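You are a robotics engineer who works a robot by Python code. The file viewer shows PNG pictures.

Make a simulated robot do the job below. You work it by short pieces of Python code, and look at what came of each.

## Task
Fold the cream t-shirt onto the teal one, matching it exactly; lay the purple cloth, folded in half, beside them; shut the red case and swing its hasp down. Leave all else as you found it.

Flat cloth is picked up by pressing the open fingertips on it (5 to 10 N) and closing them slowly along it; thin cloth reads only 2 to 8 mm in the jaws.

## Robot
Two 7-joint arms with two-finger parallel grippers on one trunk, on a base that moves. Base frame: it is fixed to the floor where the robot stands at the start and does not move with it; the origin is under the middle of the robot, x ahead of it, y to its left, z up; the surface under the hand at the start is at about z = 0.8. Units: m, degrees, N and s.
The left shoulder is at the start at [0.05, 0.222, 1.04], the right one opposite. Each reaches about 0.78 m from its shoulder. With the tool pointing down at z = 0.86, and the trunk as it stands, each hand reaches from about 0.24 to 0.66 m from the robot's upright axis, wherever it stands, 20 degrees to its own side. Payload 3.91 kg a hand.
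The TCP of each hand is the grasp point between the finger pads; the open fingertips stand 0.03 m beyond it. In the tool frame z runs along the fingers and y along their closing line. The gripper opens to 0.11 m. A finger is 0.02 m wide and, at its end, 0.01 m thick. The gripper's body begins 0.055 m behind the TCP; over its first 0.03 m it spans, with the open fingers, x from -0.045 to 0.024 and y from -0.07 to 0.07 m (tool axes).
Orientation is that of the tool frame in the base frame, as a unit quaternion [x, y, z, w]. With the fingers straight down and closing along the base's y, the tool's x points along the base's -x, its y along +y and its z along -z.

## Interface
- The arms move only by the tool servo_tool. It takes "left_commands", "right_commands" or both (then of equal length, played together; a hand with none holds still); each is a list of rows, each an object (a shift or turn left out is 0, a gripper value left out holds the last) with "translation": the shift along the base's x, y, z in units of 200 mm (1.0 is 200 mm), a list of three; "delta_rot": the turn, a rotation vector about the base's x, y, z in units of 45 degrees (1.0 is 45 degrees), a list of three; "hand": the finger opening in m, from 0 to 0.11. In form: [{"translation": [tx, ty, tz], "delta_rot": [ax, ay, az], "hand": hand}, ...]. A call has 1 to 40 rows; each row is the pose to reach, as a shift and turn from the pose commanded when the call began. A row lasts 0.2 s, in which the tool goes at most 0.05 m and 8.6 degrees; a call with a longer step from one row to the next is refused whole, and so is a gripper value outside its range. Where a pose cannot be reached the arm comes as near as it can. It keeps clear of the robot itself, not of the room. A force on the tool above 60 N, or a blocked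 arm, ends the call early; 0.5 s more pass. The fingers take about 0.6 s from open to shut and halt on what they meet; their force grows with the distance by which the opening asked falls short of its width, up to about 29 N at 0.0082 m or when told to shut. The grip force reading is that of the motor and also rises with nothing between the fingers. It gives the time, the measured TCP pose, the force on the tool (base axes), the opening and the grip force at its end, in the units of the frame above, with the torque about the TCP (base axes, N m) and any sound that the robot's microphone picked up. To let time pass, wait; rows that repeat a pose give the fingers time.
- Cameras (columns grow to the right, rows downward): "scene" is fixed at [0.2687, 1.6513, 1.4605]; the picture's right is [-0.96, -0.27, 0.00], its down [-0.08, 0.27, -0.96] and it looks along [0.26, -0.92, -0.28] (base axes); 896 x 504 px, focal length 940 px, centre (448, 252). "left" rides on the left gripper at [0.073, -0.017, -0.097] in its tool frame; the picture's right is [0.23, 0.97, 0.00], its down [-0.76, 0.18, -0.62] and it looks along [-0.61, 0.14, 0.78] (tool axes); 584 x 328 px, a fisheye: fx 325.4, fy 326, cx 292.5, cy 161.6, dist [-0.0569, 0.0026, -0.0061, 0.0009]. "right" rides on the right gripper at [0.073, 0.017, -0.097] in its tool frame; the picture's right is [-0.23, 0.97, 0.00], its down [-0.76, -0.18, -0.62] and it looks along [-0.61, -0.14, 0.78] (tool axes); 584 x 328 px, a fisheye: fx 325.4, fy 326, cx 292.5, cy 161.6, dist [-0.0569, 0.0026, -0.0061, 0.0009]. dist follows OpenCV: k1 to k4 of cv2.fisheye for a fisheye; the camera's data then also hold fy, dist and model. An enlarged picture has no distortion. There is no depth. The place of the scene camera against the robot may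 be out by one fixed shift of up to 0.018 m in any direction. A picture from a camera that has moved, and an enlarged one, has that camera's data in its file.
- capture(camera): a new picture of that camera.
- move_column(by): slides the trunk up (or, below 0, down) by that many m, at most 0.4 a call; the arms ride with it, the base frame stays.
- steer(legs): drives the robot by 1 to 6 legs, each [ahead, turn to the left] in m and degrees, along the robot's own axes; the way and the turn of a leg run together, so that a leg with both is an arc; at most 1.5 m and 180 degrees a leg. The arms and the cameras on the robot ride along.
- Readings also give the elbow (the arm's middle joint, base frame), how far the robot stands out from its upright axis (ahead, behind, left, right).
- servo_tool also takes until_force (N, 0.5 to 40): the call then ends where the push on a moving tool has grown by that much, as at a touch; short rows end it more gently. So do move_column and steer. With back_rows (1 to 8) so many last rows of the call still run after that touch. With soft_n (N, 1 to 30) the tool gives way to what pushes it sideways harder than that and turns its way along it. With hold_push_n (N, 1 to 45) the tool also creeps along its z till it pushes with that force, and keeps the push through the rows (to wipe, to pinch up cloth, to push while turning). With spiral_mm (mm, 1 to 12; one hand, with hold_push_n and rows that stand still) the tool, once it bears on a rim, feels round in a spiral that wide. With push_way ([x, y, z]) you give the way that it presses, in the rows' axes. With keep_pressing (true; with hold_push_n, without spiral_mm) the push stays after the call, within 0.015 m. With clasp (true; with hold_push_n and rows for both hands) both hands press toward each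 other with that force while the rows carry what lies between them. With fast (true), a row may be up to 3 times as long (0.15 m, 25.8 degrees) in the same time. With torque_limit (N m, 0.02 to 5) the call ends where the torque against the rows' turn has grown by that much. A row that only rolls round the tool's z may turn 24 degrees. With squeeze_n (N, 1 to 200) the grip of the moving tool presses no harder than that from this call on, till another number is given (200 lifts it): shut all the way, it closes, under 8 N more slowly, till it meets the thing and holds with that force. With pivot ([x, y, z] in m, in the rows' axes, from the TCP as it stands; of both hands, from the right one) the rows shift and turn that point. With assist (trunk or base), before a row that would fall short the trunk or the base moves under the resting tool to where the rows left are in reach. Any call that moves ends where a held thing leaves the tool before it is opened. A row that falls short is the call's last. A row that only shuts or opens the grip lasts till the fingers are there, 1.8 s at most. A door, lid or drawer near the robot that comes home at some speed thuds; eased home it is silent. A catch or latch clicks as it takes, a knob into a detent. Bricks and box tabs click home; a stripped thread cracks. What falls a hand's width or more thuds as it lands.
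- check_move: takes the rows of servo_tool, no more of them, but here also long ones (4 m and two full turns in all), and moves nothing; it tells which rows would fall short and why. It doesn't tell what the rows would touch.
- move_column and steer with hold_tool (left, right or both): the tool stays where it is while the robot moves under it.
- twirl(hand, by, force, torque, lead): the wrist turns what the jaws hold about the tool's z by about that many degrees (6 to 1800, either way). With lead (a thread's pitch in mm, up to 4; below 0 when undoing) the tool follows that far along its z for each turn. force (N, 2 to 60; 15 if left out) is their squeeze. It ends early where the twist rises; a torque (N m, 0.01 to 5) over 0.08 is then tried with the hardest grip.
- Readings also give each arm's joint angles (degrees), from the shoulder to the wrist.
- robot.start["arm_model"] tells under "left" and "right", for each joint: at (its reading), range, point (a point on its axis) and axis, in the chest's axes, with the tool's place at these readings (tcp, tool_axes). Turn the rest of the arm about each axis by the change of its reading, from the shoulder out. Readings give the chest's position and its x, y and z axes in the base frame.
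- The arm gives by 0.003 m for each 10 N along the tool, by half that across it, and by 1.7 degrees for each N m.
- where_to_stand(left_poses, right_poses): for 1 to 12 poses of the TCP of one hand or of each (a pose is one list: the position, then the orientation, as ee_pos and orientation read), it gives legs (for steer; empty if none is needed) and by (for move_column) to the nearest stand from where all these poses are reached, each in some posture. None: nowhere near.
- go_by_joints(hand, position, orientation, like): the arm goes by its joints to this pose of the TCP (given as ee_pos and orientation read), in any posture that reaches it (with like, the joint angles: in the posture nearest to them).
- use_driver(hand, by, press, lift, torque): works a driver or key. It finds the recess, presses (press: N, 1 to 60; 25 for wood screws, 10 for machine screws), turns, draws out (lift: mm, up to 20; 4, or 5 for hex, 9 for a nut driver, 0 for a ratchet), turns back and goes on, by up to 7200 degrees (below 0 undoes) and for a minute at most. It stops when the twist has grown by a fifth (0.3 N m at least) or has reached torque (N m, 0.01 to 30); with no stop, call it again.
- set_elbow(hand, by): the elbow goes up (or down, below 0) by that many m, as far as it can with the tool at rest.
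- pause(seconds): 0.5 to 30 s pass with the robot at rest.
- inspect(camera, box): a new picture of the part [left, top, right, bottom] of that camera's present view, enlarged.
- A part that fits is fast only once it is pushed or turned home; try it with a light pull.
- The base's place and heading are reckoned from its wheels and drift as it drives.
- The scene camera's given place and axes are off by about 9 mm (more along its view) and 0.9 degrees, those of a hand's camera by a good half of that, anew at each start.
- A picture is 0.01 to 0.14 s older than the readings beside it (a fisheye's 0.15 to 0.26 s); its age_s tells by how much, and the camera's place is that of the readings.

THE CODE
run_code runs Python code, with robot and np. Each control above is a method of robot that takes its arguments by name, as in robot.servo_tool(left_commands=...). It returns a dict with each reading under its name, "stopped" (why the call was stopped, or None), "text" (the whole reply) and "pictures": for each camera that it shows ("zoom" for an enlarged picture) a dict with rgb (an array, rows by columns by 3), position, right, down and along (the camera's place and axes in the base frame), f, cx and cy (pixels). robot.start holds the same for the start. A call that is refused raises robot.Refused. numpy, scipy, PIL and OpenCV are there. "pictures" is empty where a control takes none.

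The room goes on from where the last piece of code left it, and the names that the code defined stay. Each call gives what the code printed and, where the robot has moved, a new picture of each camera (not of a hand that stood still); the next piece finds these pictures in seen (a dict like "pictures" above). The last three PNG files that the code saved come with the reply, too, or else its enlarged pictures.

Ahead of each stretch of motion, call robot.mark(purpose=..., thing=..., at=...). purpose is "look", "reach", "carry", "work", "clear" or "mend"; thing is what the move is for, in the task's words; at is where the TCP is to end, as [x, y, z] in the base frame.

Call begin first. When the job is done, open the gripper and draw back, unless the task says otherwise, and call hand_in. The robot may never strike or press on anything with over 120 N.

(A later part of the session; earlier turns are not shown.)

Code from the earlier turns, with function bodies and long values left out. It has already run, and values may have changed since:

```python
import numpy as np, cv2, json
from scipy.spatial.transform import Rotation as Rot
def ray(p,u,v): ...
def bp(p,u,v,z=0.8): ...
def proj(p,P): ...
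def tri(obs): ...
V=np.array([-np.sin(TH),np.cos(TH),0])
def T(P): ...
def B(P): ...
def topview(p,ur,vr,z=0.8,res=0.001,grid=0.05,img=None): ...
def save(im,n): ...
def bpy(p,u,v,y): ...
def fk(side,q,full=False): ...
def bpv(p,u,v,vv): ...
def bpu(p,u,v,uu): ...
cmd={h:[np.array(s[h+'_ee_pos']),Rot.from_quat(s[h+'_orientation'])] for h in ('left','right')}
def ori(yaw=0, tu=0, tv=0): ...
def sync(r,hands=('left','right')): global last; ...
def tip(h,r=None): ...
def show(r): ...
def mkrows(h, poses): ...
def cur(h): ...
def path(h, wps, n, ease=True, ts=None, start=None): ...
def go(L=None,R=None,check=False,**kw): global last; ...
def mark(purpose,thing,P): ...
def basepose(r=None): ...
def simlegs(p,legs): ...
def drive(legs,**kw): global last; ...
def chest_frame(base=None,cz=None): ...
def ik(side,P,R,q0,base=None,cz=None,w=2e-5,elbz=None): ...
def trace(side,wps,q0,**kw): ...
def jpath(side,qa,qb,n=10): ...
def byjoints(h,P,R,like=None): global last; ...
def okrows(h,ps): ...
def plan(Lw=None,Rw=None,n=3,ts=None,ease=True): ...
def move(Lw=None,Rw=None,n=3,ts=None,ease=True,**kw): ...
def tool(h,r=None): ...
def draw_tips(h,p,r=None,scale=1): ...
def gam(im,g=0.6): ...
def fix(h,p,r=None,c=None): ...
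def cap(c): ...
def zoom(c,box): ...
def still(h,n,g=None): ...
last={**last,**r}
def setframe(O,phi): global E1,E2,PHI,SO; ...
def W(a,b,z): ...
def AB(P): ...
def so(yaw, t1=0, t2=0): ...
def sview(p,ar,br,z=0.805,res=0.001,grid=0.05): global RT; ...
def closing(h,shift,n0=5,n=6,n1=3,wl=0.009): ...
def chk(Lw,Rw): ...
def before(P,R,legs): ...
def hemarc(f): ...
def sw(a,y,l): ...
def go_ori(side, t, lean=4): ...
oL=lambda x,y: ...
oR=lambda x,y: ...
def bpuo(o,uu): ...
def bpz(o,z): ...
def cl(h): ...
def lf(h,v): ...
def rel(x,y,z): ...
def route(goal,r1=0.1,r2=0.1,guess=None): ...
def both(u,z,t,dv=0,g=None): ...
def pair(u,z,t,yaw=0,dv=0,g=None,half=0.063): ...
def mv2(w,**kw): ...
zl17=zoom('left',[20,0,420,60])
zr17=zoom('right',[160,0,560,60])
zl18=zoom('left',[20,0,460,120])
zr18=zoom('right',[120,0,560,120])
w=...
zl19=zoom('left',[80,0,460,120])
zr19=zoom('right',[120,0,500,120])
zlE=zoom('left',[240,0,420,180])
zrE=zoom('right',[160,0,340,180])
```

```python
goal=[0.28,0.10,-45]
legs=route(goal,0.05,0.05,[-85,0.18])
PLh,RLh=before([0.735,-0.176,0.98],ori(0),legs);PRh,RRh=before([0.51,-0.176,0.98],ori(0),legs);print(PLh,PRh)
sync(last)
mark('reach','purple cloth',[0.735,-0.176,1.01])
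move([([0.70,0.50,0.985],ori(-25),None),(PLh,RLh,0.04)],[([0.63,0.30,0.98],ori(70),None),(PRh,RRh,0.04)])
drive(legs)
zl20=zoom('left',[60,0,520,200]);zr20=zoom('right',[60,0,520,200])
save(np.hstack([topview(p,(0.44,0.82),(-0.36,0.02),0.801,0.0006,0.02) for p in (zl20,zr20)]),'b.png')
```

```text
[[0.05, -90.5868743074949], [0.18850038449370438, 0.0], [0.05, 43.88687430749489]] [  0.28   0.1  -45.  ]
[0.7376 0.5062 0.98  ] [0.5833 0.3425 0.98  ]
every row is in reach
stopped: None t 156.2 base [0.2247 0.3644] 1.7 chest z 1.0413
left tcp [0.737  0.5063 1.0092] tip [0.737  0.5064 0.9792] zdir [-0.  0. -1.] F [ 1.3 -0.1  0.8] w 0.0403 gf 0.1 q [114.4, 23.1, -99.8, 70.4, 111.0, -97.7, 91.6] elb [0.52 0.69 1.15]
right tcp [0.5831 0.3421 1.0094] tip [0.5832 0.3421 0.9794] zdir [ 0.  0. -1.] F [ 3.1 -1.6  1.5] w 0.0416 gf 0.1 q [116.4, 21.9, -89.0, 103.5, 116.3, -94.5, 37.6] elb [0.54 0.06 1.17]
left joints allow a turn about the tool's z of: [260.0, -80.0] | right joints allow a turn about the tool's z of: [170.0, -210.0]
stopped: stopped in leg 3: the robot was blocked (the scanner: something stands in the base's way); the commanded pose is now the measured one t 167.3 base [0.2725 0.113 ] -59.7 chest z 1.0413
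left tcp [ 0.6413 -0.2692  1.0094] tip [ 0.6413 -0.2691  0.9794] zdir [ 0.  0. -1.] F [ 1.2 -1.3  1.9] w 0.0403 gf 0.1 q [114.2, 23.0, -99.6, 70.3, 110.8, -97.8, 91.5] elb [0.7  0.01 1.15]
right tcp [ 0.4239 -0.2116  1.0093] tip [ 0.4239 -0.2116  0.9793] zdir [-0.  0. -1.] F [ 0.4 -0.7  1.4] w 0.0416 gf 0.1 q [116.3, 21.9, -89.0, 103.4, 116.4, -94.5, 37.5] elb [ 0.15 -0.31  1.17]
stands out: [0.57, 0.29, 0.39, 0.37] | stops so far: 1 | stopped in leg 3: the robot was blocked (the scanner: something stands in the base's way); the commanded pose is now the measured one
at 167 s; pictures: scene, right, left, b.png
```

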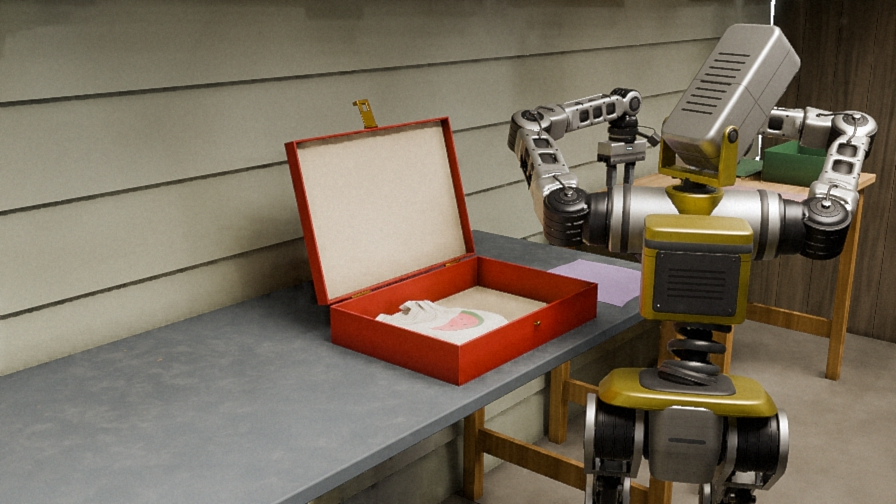

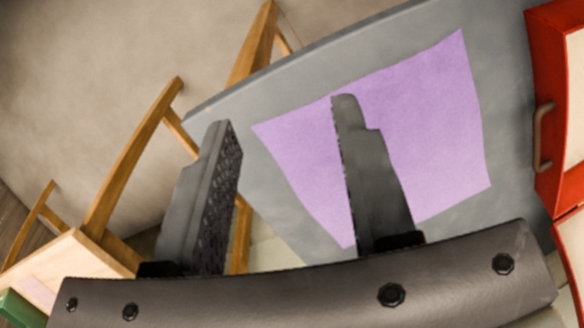

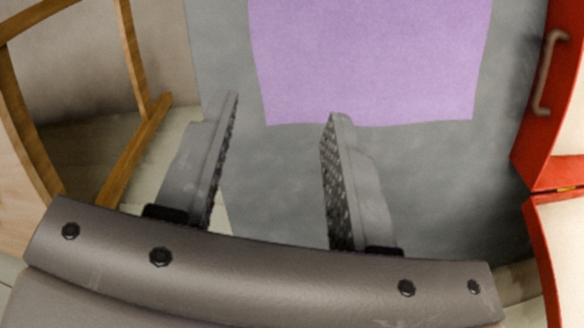

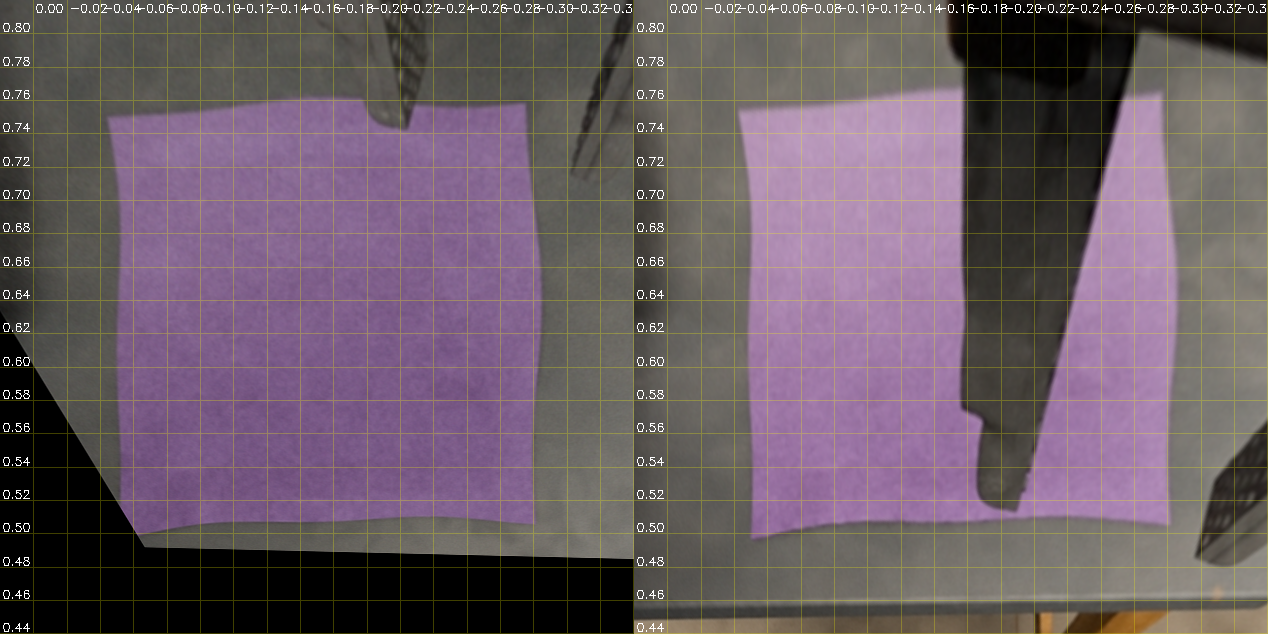

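```python
mark('reach','purple cloth',[0.746,-0.173,0.835])
move([([0.735,-0.185,0.86],ori(0),0.036),([0.746,-0.173,0.807],ori(0),None)],[([0.515,-0.18,0.86],ori(0),0.036),([0.524,-0.177,0.807],ori(0),None)],n=10,ts=[2,3])
zl21=zoom('left',[0,0,584,250]);zr21=zoom('right',[0,0,584,250])
save(np.hstack([topview(p,(0.44,0.82),(-0.36,0.02),0.801,0.0006,0.02) for p in (zl21,zr21)]),'b.png')
```

```text
every row is in reach
stopped: None t 169.6 base [0.2725 0.113 ] -59.7 chest z 1.041
left tcp [ 0.7462 -0.1726  0.8365] tip [ 0.7463 -0.1726  0.8065] zdir [ 0. -0. -1.] F [ 0.5 -1.1  1.3] w 0.0372 gf 0.1 q [101.8, 49.0, -109.5, 91.5, 97.3, -79.2, 100.4] elb [0.78 0.11 1.08]
right tcp [ 0.5235 -0.1767  0.8368] tip [ 0.5236 -0.1768  0.8068] zdir [ 0. -0. -1.] F [ 1.6 -0.7  2.6] w 0.0357 gf 0.0 q [98.4, 1.5, -101.6, 90.9, 98.2, -78.7, 28.1] elb [ 0.26 -0.29  1.08]
left joints allow a turn about the tool's z of: [270.0, -70.0] | right joints allow a turn about the tool's z of: [170.0, -200.0] | stops so far: 1
at 170 s; pictures: scene, right, left, b.png
```

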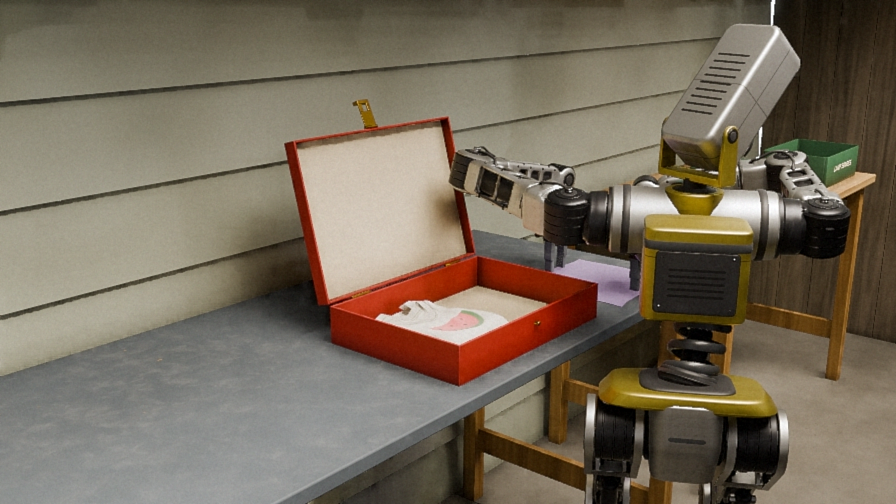

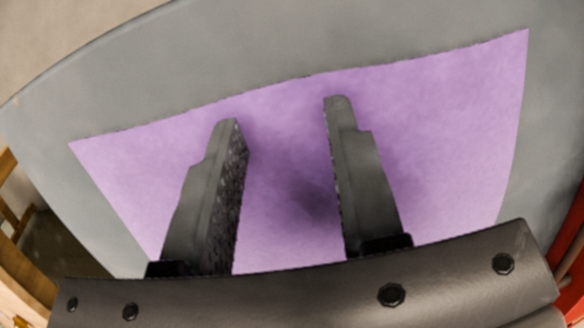

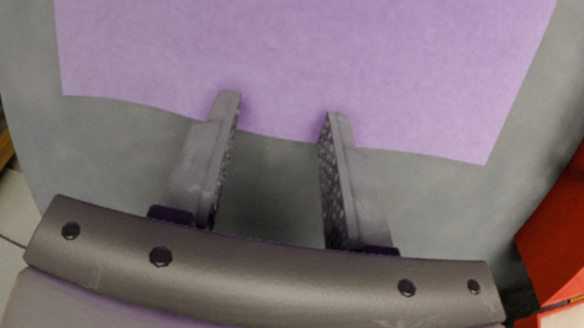

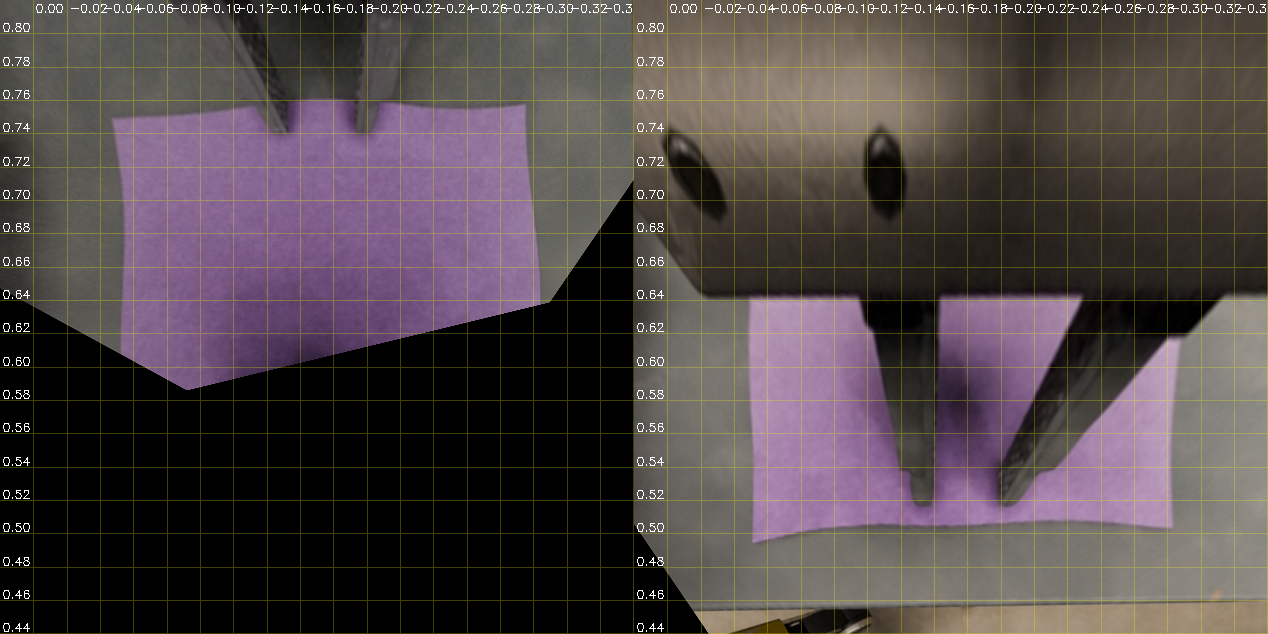

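```python
mark('work','purple cloth',[0.746,-0.173,0.832])
r=go(closing('left',[0,0,0],n0=6,wl=0.011),closing('right',[0,0,0],n0=6,wl=0.011),hold_push_n=8,push_way=[0,0,-1])
save(gam(np.hstack([zoom('left',[170,20,400,220])['rgb'],zoom('right',[170,20,400,220])['rgb']]),0.9),'a.png')
```

```text
stopped: None t 178.8 base [0.2725 0.113 ] -59.7 chest z 1.041
left tcp [ 0.7455 -0.1733  0.8316] tip [ 0.7457 -0.1733  0.8016] zdir [ 0. -0. -1.] F [ 1.2 -2.1  7.3] w 0.0029 gf 6.2 q [100.7, 48.8, -109.0, 91.2, 96.7, -78.9, 100.6] elb [0.78 0.11 1.07]
right tcp [ 0.5239 -0.1763  0.8317] tip [ 0.524  -0.1763  0.8017] zdir [ 0. -0. -1.] F [-0.3 -0.9  7.4] w 0.003 gf 3.4 q [97.6, 1.5, -101.7, 90.7, 97.4, -78.3, 28.0] elb [ 0.26 -0.29  1.08]
left joints allow a turn about the tool's z of: [270.0, -70.0] | right joints allow a turn about the tool's z of: [170.0, -200.0] | stops so far: 1
at 179 s; pictures: scene, right, left, a.png
```

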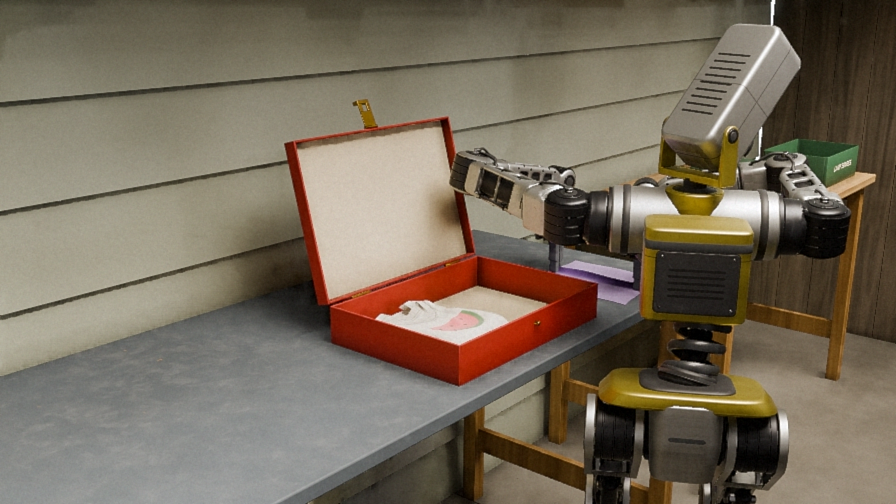

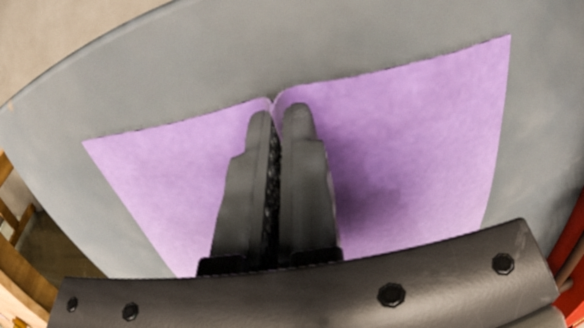

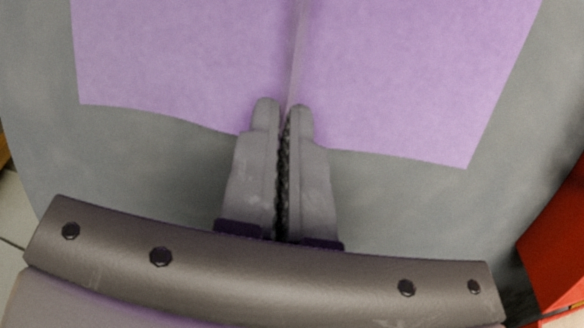

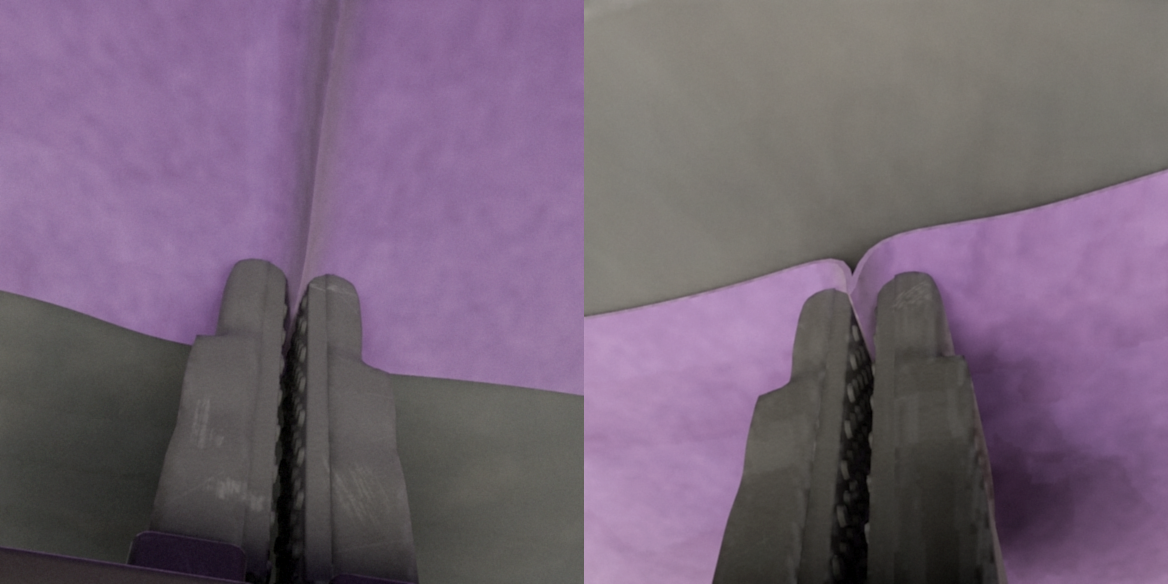

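```python
sync(last)
mark('carry','purple cloth',[0.746,-0.173,1.03])
move([([0.746,-0.173,0.83],None,0),([0.742,-0.173,1.005],None,None)],[([0.524,-0.1765,0.83],None,0),([0.520,-0.1765,1.005],None,None)],n=12,ts=[1,3.5])
save(zoom('scene',[500,140,680,320])['rgb'],'a.png')
save(gam(np.hstack([zoom('left',[140,0,440,160])['rgb'],zoom('right',[140,0,440,160])['rgb']]),0.9),'b.png')
```

```text
every row is in reach
stopped: None t 182.3 base [0.2725 0.113 ] -59.7 chest z 1.0412
left tcp [ 0.7423 -0.1726  1.0306] tip [ 0.7424 -0.1727  1.0006] zdir [ 0. -0. -1.] F [-1.  -0.4 -0.3] w 0.0029 gf 6.3 q [118.5, 44.3, -99.4, 81.1, 108.4, -103.6, 97.3] elb [0.76 0.11 1.15]
right tcp [ 0.52   -0.1768  1.0319] tip [ 0.5201 -0.1768  1.0019] zdir [ 0.  0. -1.] F [ 0.2 -1.5 -0.1] w 0.003 gf 3.0 q [114.9, 1.6, -84.8, 80.9, 113.8, -98.9, 22.7] elb [ 0.25 -0.27  1.17]
left joints allow a turn about the tool's z of: [270.0, -80.0] | right joints allow a turn about the tool's z of: [170.0, -200.0] | stops so far: 1
at 182 s; pictures: scene, right, left, a.png, b.png
```

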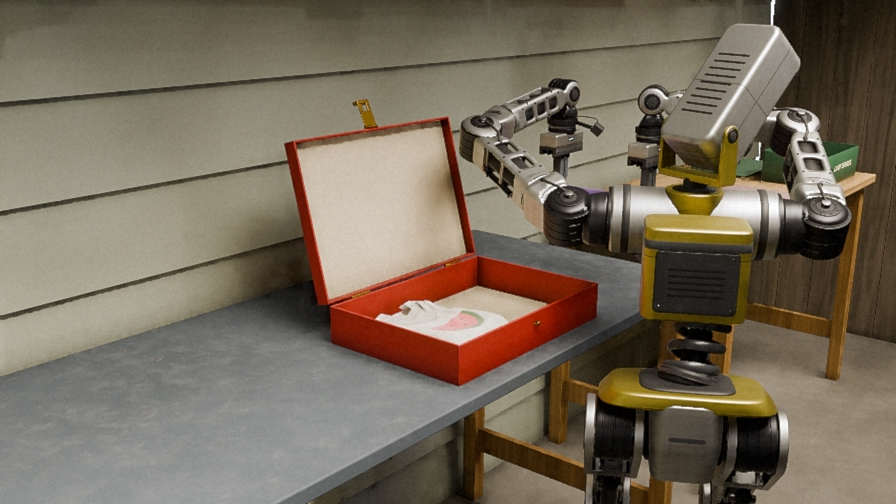

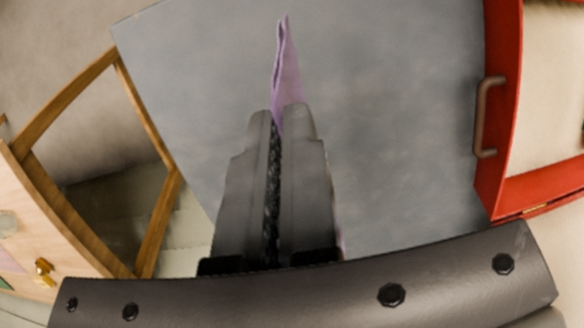

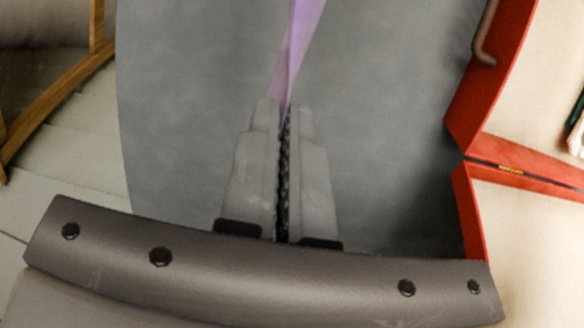

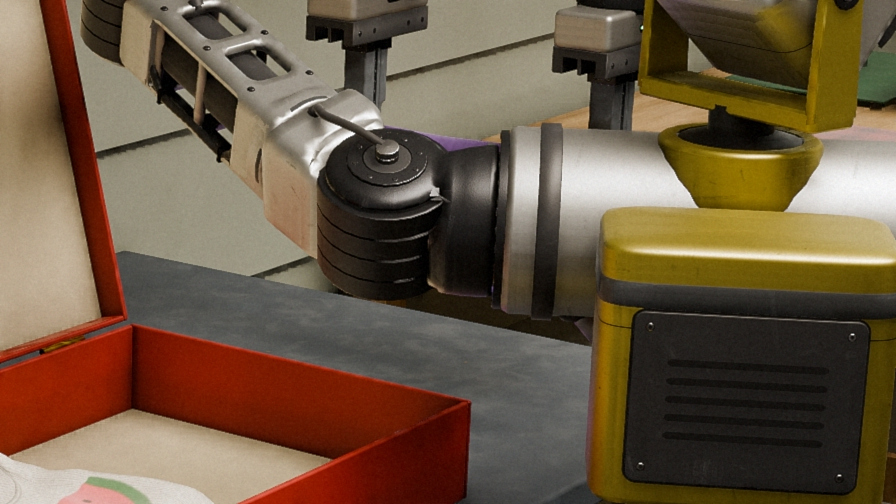

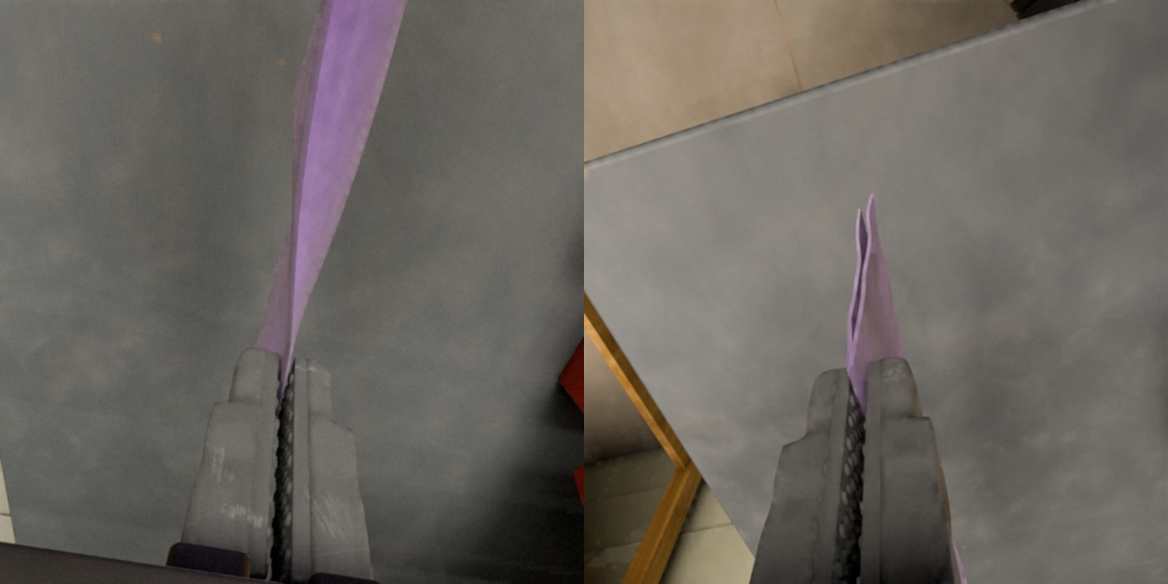

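```python
legs=[[-0.115,6],[0,29]];print(simlegs(basepose(),legs))
mark('carry','purple cloth',[0.757,0.225,0.85])
drive(legs)
zl22=zoom('left',[0,0,584,250]);zr22=zoom('right',[0,0,584,250])
save(np.hstack([topview(p,(0.46,0.86),(0.0,0.5),0.806,0.0007,0.02) for p in (zl22,zr22)]),'b.png')
```

```text
[  0.2094   0.209  -24.7   ]
stopped: None t 185.1 base [0.21   0.2091] -25.7 chest z 1.0412
left tcp [0.7591 0.2376 1.0305] tip [0.7591 0.2376 1.0005] zdir [ 0. -0. -1.] F [ 0.1 -0.7  1.8] w 0.0029 gf 7.0 q [118.4, 44.4, -99.3, 81.3, 108.3, -103.6, 97.4] elb [0.61 0.48 1.15]
right tcp [0.5784 0.1084 1.0317] tip [0.5785 0.1085 1.0017] zdir [ 0.  0. -1.] F [ 1.4 -0.2  1.2] w 0.003 gf 3.1 q [114.8, 1.6, -84.8, 80.9, 113.8, -99.0, 22.7] elb [ 0.41 -0.12  1.17]
stands out: [0.54, 0.29, 0.48, 0.29] | stops so far: 1
at 185 s; pictures: scene, right, left, b.png
```

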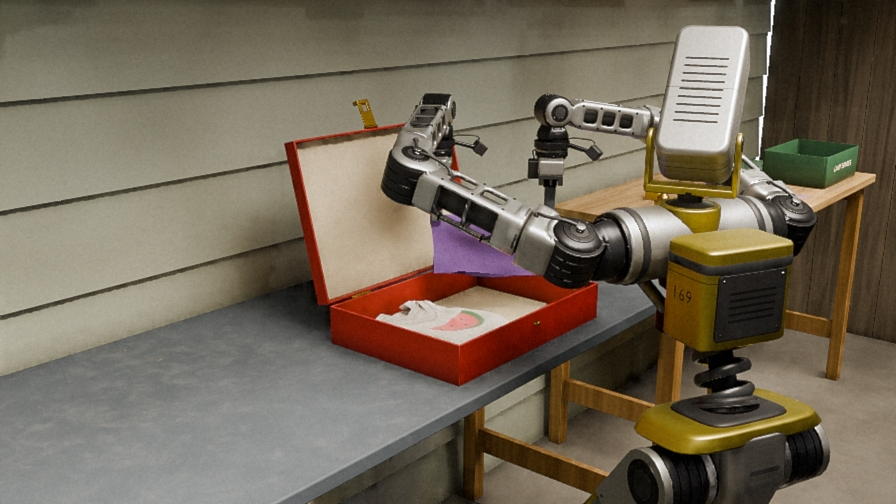

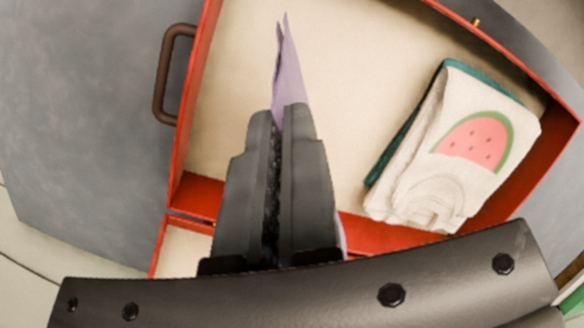

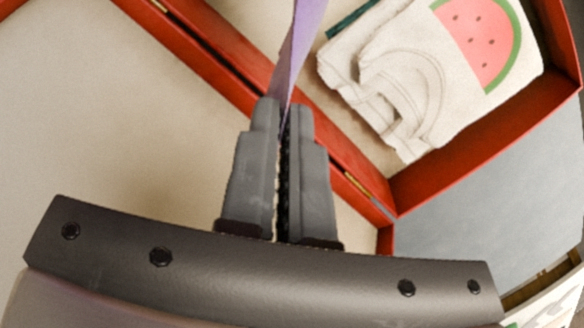

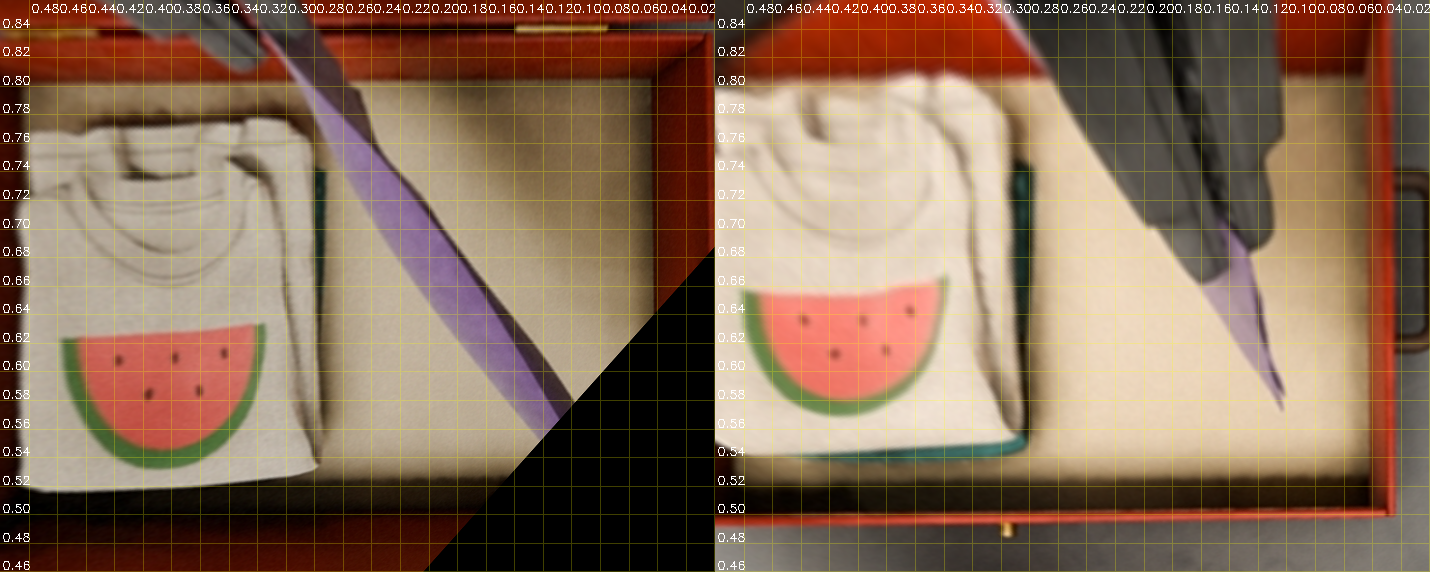

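```python
sync(last)
pl,pr=tip('left'),tip('right');c0=(pl+pr)/2;d=pl-pr;y0=np.degrees(np.arctan2(d[1],d[0]));hs=np.hypot(d[0],d[1])/2;print(c0,y0,hs)
ty=np.degrees(np.arctan2(*T(cmd['left'][1].apply([-1,0,0]))[[1,0]]));print(ty)
def pp(u,v,z,f=0,tv=0,g=None):
    e=np.array([np.cos(np.radians(y0*f)),np.sin(np.radians(y0*f)),0])*hs;c=np.array([u,v,z])
    return (c+e,ori(ty*f,0,tv),g),(c-e,ori(ty*f,0,tv),g)
w=[pp(0.663,0.145,0.999,0.67),pp(0.657,0.115,0.992,0.33),pp(0.652,0.09,0.965,0.03),pp(0.651,0.088,0.93),pp(0.651,0.106,0.910),pp(0.651,0.145,0.873,0,-4),pp(0.651,0.186,0.835,0,-8),pp(0.651,0.203,0.817,0,-10)]
mv2(w,n=26,ts=[1.4,2.8,4.2,5.4,6.4,7.9,9.4,10.4])
zl23=zoom('left',[0,0,584,200]);zr23=zoom('right',[0,0,584,200])
save(np.hstack([topview(p,(0.48,0.84),(0.02,0.32),0.809,0.0006,0.02) for p in (zl23,zr23)]),'b.png')
```

```text
[0.6688 0.1731 1.0011] 35.556808493584505 0.11100157872247775
34.46899260985701
every row is in reach
stopped: None t 192.4 base [0.21   0.2091] -25.6 chest z 1.0413
left tcp [0.7619 0.2075 0.8474] tip [0.7621 0.2023 0.8179] zdir [ 0.   -0.17 -0.98] F [ 0.2  0.2 -1.8] w 0.0029 gf 6.6 q [95.9, 50.3, -99.6, 91.7, 97.5, -75.6, 65.8] elb [0.63 0.5  1.06]
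right tcp [0.54   0.2085 0.8467] tip [0.5399 0.2033 0.8172] zdir [-0.   -0.17 -0.98] F [ 2.7 -1.6  1.7] w 0.003 gf 2.8 q [105.4, -19.4, -103.2, 85.1, 104.2, -83.3, 75.6] elb [ 0.45 -0.02  1.11]
left joints allow a turn about the tool's z of: [230.0, -110.0] | right joints allow a turn about the tool's z of: [100.0, -250.0] | stops so far: 1
at 192 s; pictures: scene, right, left, b.png
```

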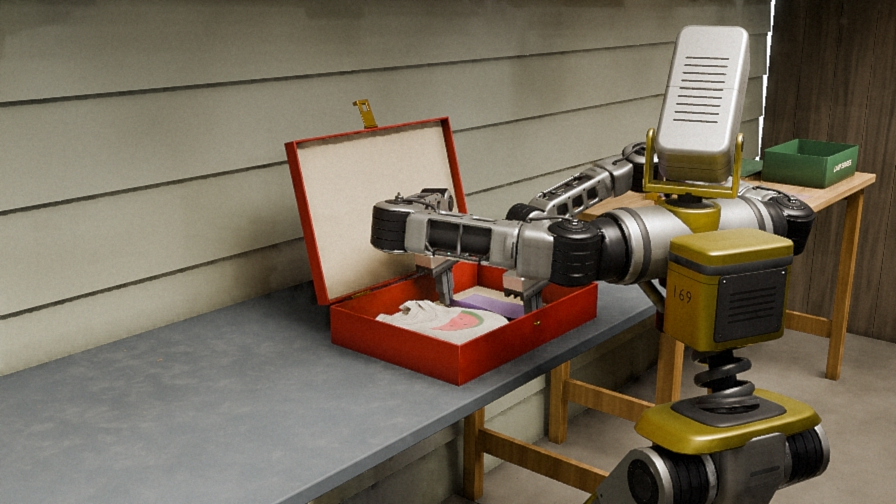

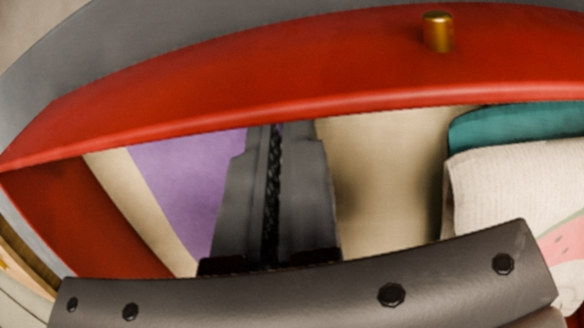

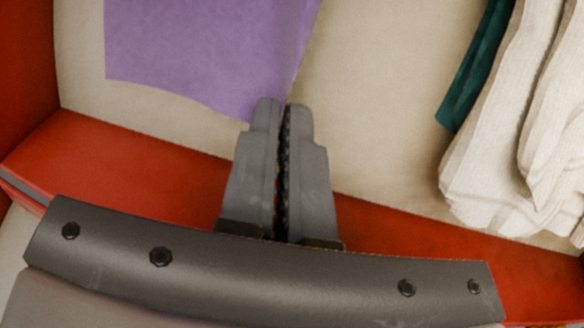

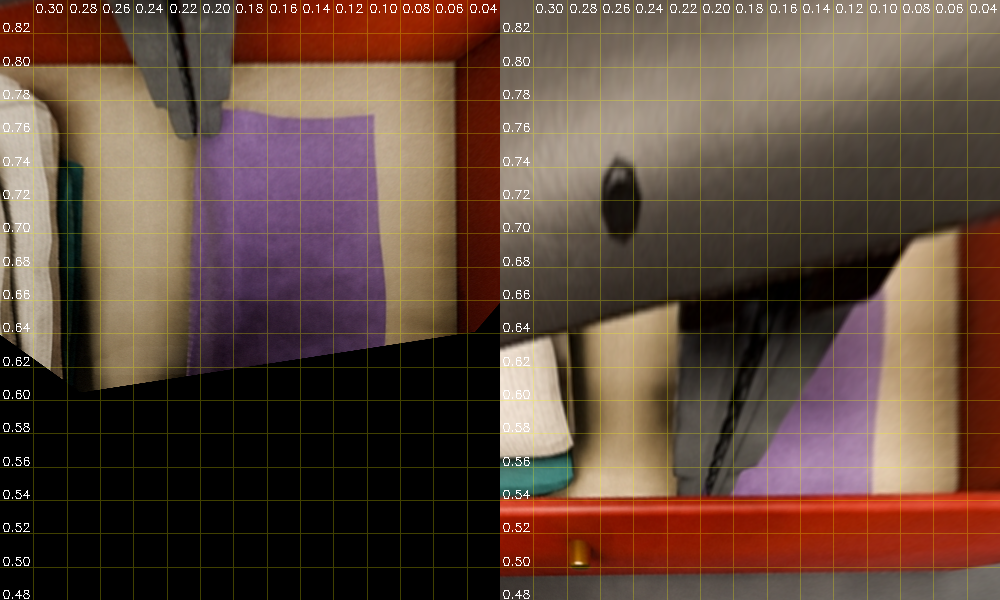

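```python
sync(last)
mark('clear','purple cloth',[0.70,0.20,1.0])
w=[pp(0.651,0.214,0.820,0,-5,0.022),pp(0.651,0.236,0.821,0,3,0.022),pp(0.651,0.236,0.86,0,3,0.024)]
Lw=[a for a,b in w]+[([0.70,0.22,0.97],ori(0),0.04)];Rw=[b for a,b in w]+[([0.50,0.17,0.97],ori(0),0.04)]
move(Lw,Rw,n=14,ts=[1.3,2.5,3.5,5.5])
zl24=zoom('left',[60,0,584,140]);zr24=zoom('right',[100,0,584,200])
save(np.hstack([topview(p,(0.48,0.84),(0.02,0.5),0.809,0.0007,0.02) for p in (zl24,zr24)]),'b.png')
save(zoom('scene',[370,260,570,370])['rgb'],'a.png')
```

```text
every row is in reach
stopped: None t 195.9 base [0.21   0.2091] -25.6 chest z 1.0412
left tcp [0.7001 0.2202 0.9994] tip [0.6998 0.2204 0.9694] zdir [-0.01  0.   -1.  ] F [-0.4 -0.2  0.6] w 0.0395 gf 0.1 q [114.9, 47.4, -95.5, 97.4, 108.8, -100.9, 76.5] elb [0.62 0.49 1.13]
right tcp [0.4997 0.1697 0.9995] tip [0.4998 0.1697 0.9695] zdir [ 0.  0. -1.] F [ 0.7 -0.   0.7] w 0.041 gf 0.0 q [116.8, -1.0, -84.5, 98.3, 117.0, -90.7, 75.3] elb [ 0.41 -0.1   1.18]
left joints allow a turn about the tool's z of: [250.0, -100.0] | right joints allow a turn about the tool's z of: [110.0, -250.0] | stops so far: 1
at 196 s; pictures: scene, right, left, b.png, a.png
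```

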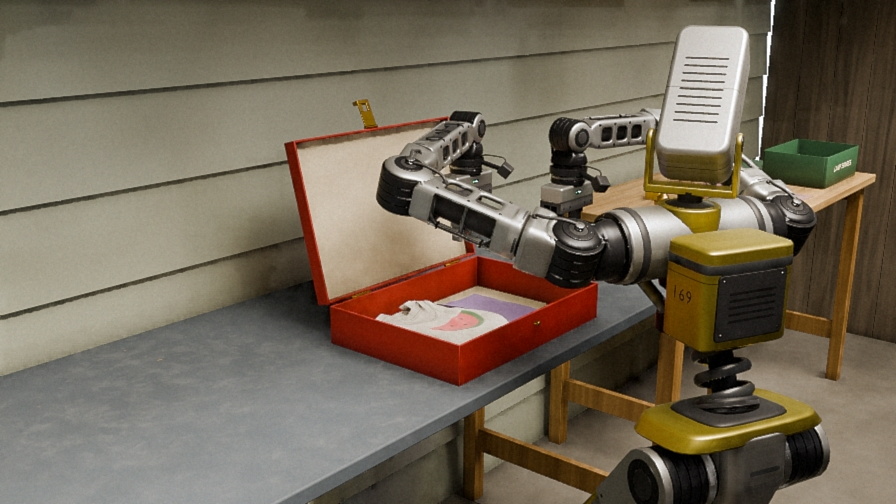

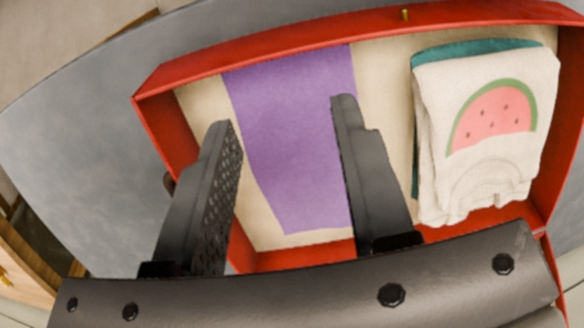

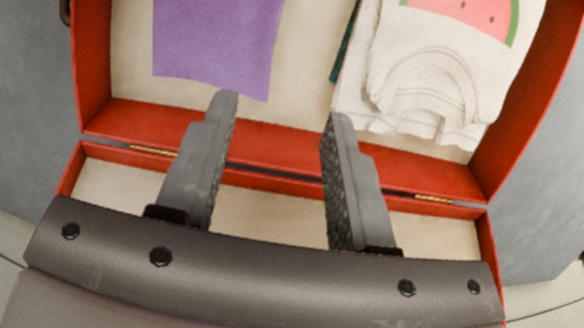

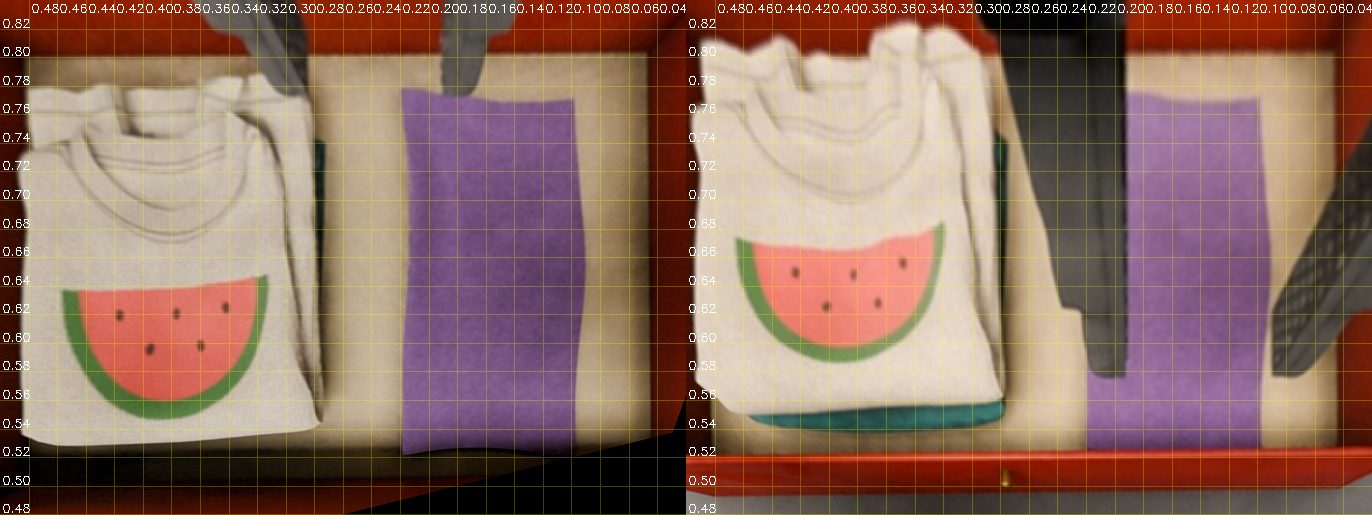

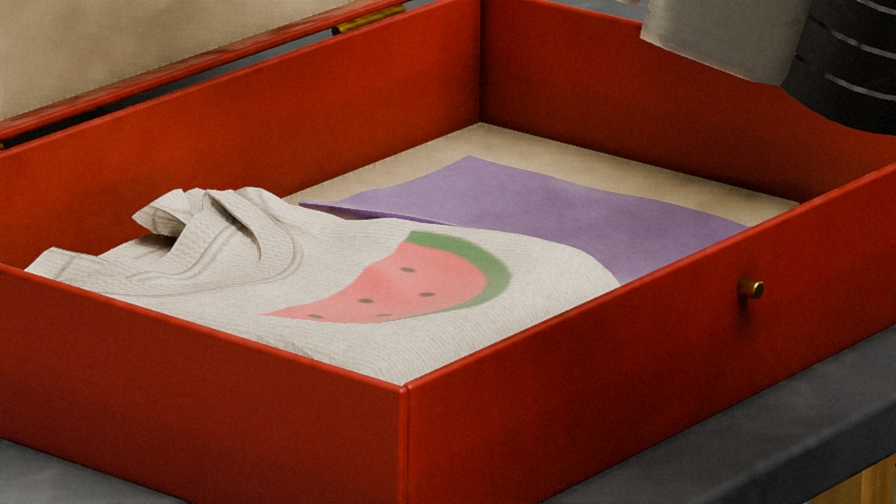

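```python
zlF=zoom('left',[310,0,560,120]);zrF=zoom('right',[390,20,580,240])
save(np.hstack([zlF['rgb'],zrF['rgb']]),'a.png')
save(np.hstack([zoom('left',[130,0,300,110])['rgb'],zoom('right',[200,30,380,250])['rgb']]),'b.png')
```

```text
at 196 s; pictures: a.png, b.png
```

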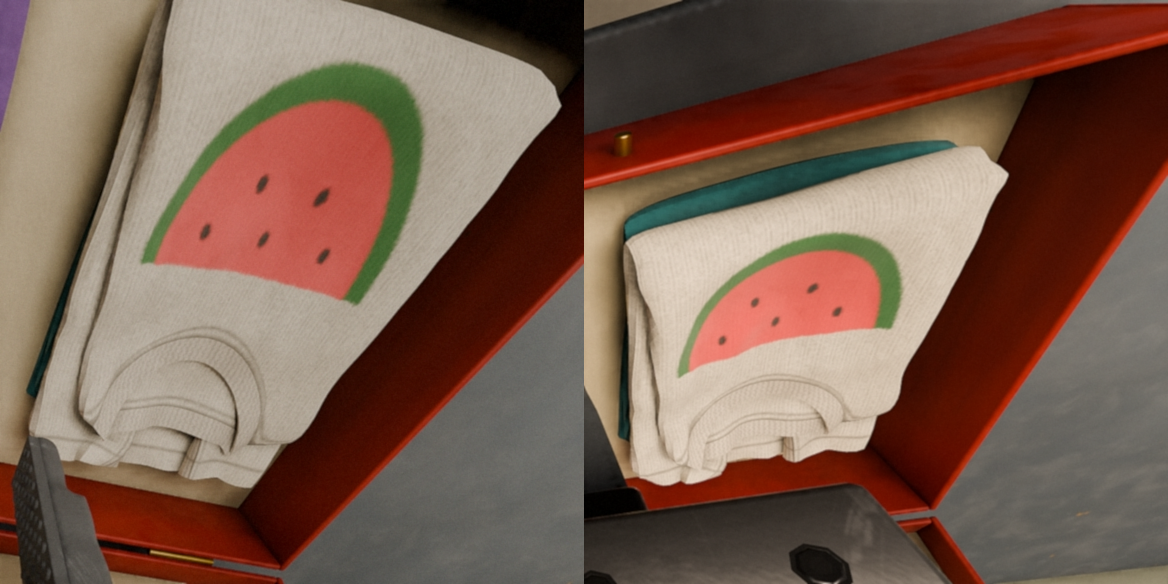

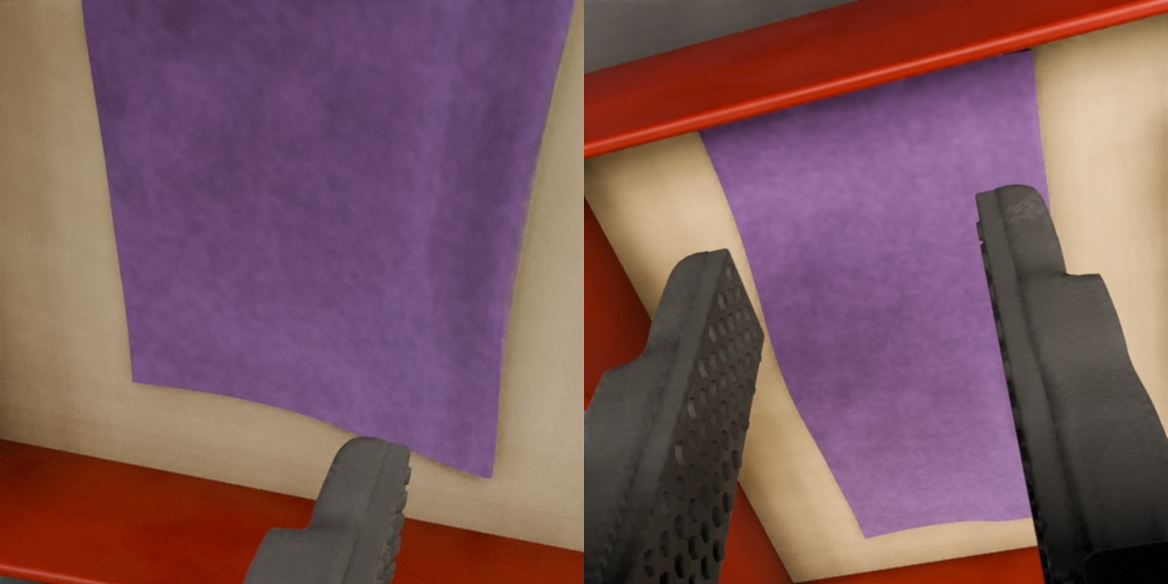

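```python
mark('reach','red case',[0.83,0.17,1.21])
drive([[-0.01,25.6]])
def fo(t): return go_ori('right',t,0)
Lw=[([0.55,0.53,0.99],ori(0),None),([0.45,0.60,1.0],ori(-50),0.06)]
Rw=[([0.60,0.23,1.08],Rot.from_rotvec(np.radians(-22)*V)*ori(55),None),([0.845,0.17,1.19],fo(52),0.06)]
move(Lw,Rw)
zr25=zoom('right',[100,0,480,280]);save(np.rot90(zr25['rgb'],-1).copy(),'a.png')
zs25=zoom('scene',[300,80,500,190]);save(zs25['rgb'],'b.png')
```

```text
stopped: None t 197.8 base [0.2032 0.2073] -0.1 chest z 1.0412
left tcp [0.6376 0.4314 0.9995] tip [0.6374 0.4314 0.9695] zdir [-0.01  0.   -1.  ] F [ 0.3 -0.9  1.2] w 0.0395 gf 0.1 q [114.9, 47.5, -95.5, 97.5, 108.8, -100.9, 76.5] elb [0.45 0.64 1.13]
right tcp [0.479  0.2996 0.9994] tip [0.4791 0.2996 0.9694] zdir [ 0.  0. -1.] F [ 1.3 -0.6  0.3] w 0.041 gf 0.1 q [116.7, -1.0, -84.5, 98.2, 116.9, -90.7, 75.3] elb [0.51 0.01 1.18]
stands out: [0.49, 0.29, 0.49, 0.29] | stops so far: 1
left hand would fall short: row 10, 11, 12, 13, 14, 15 (row 10: joint 1, 6 at its end (1 is at the shoulder); short by 0.008 m and 3.0 degrees; another posture of the arm reaches the last pose; with assist the robot looks for a place from which the rows are in reach)
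Traceback (most recent call last):
  File "code69", line 7, in <module>
    move(Lw,Rw)
    ~~~~^^^^^^^
  File "code14", line 19, in move
    if 'every row is in reach' not in c['text']: raise Exception('not in reach')
                                                 ^^^^^^^^^^^^^^^^^^^^^^^^^^^^^^^
Exception: not in reach
at 198 s; pictures: scene, right, left
```

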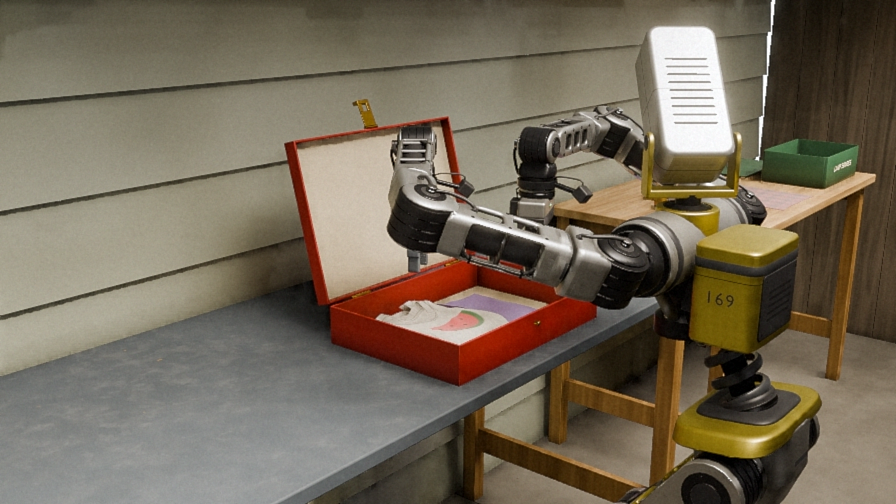

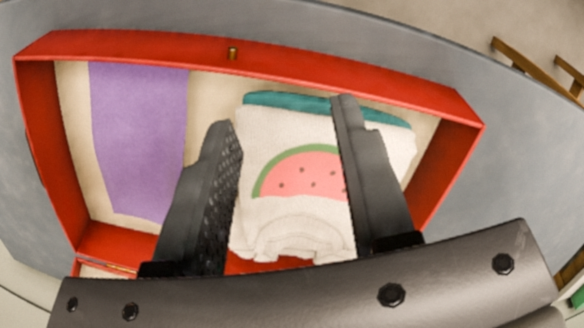

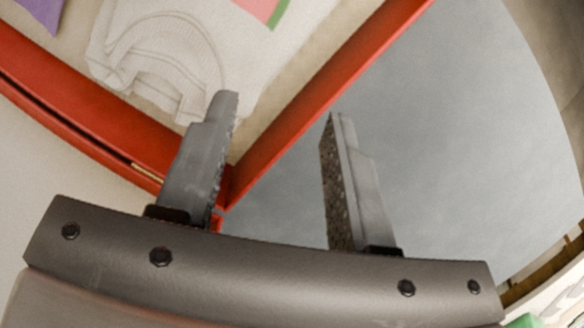

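```python
PRc=cap('right');zrc=zoom('right',[0,0,500,130]);PLc=cap('left')
save(np.vstack([topview(zrc,(0.46,0.56),(0.0,0.52),0.873,0.0005,0.02),topview(zrc,(0.46,0.56),(0.0,0.52),0.80,0.0005,0.02),topview(zrc,(0.46,0.56),(0.0,0.52),0.85,0.0005,0.02)]),'c.png')
Lw=[([0.59,0.56,0.96],ori(-25),None),([0.53,0.66,0.92],ori(-75),0.06)]
move(Lw,Rw)
zr25=zoom('right',[100,0,480,280]);save(np.rot90(zr25['rgb'],-1).copy(),'a.png')
zs25=zoom('scene',[300,80,500,190]);save(zs25['rgb'],'b.png')
```

```text
every row is in reach
stopped: None t 202.0 base [0.2032 0.2073] -0.1 chest z 1.0408
left tcp [0.5297 0.6601 0.9496] tip [0.5297 0.6601 0.9196] zdir [ 0.  0. -1.] F [ 1.1 -1.3 -0.8] w 0.0606 gf 0.1 q [107.9, 90.7, -88.4, 108.8, 96.3, -108.5, -55.8] elb [0.27 0.73 1.05]
right tcp [0.8217 0.1702 1.2084] tip [0.8453 0.1701 1.1899] zdir [ 0.79 -0.   -0.62] F [-0.2  1.2  1. ] w 0.0591 gf 0.0 q [123.2, 6.4, -88.4, 53.2, 75.2, -78.7, -42.1] elb [ 0.5  -0.02  1.2 ]
left joints allow a turn about the tool's z of: [110.0, -220.0] | right joints allow a turn about the tool's z of: [220.0, -130.0] | stops so far: 1
at 202 s; pictures: scene, right, left, c.png, a.png, b.png
```

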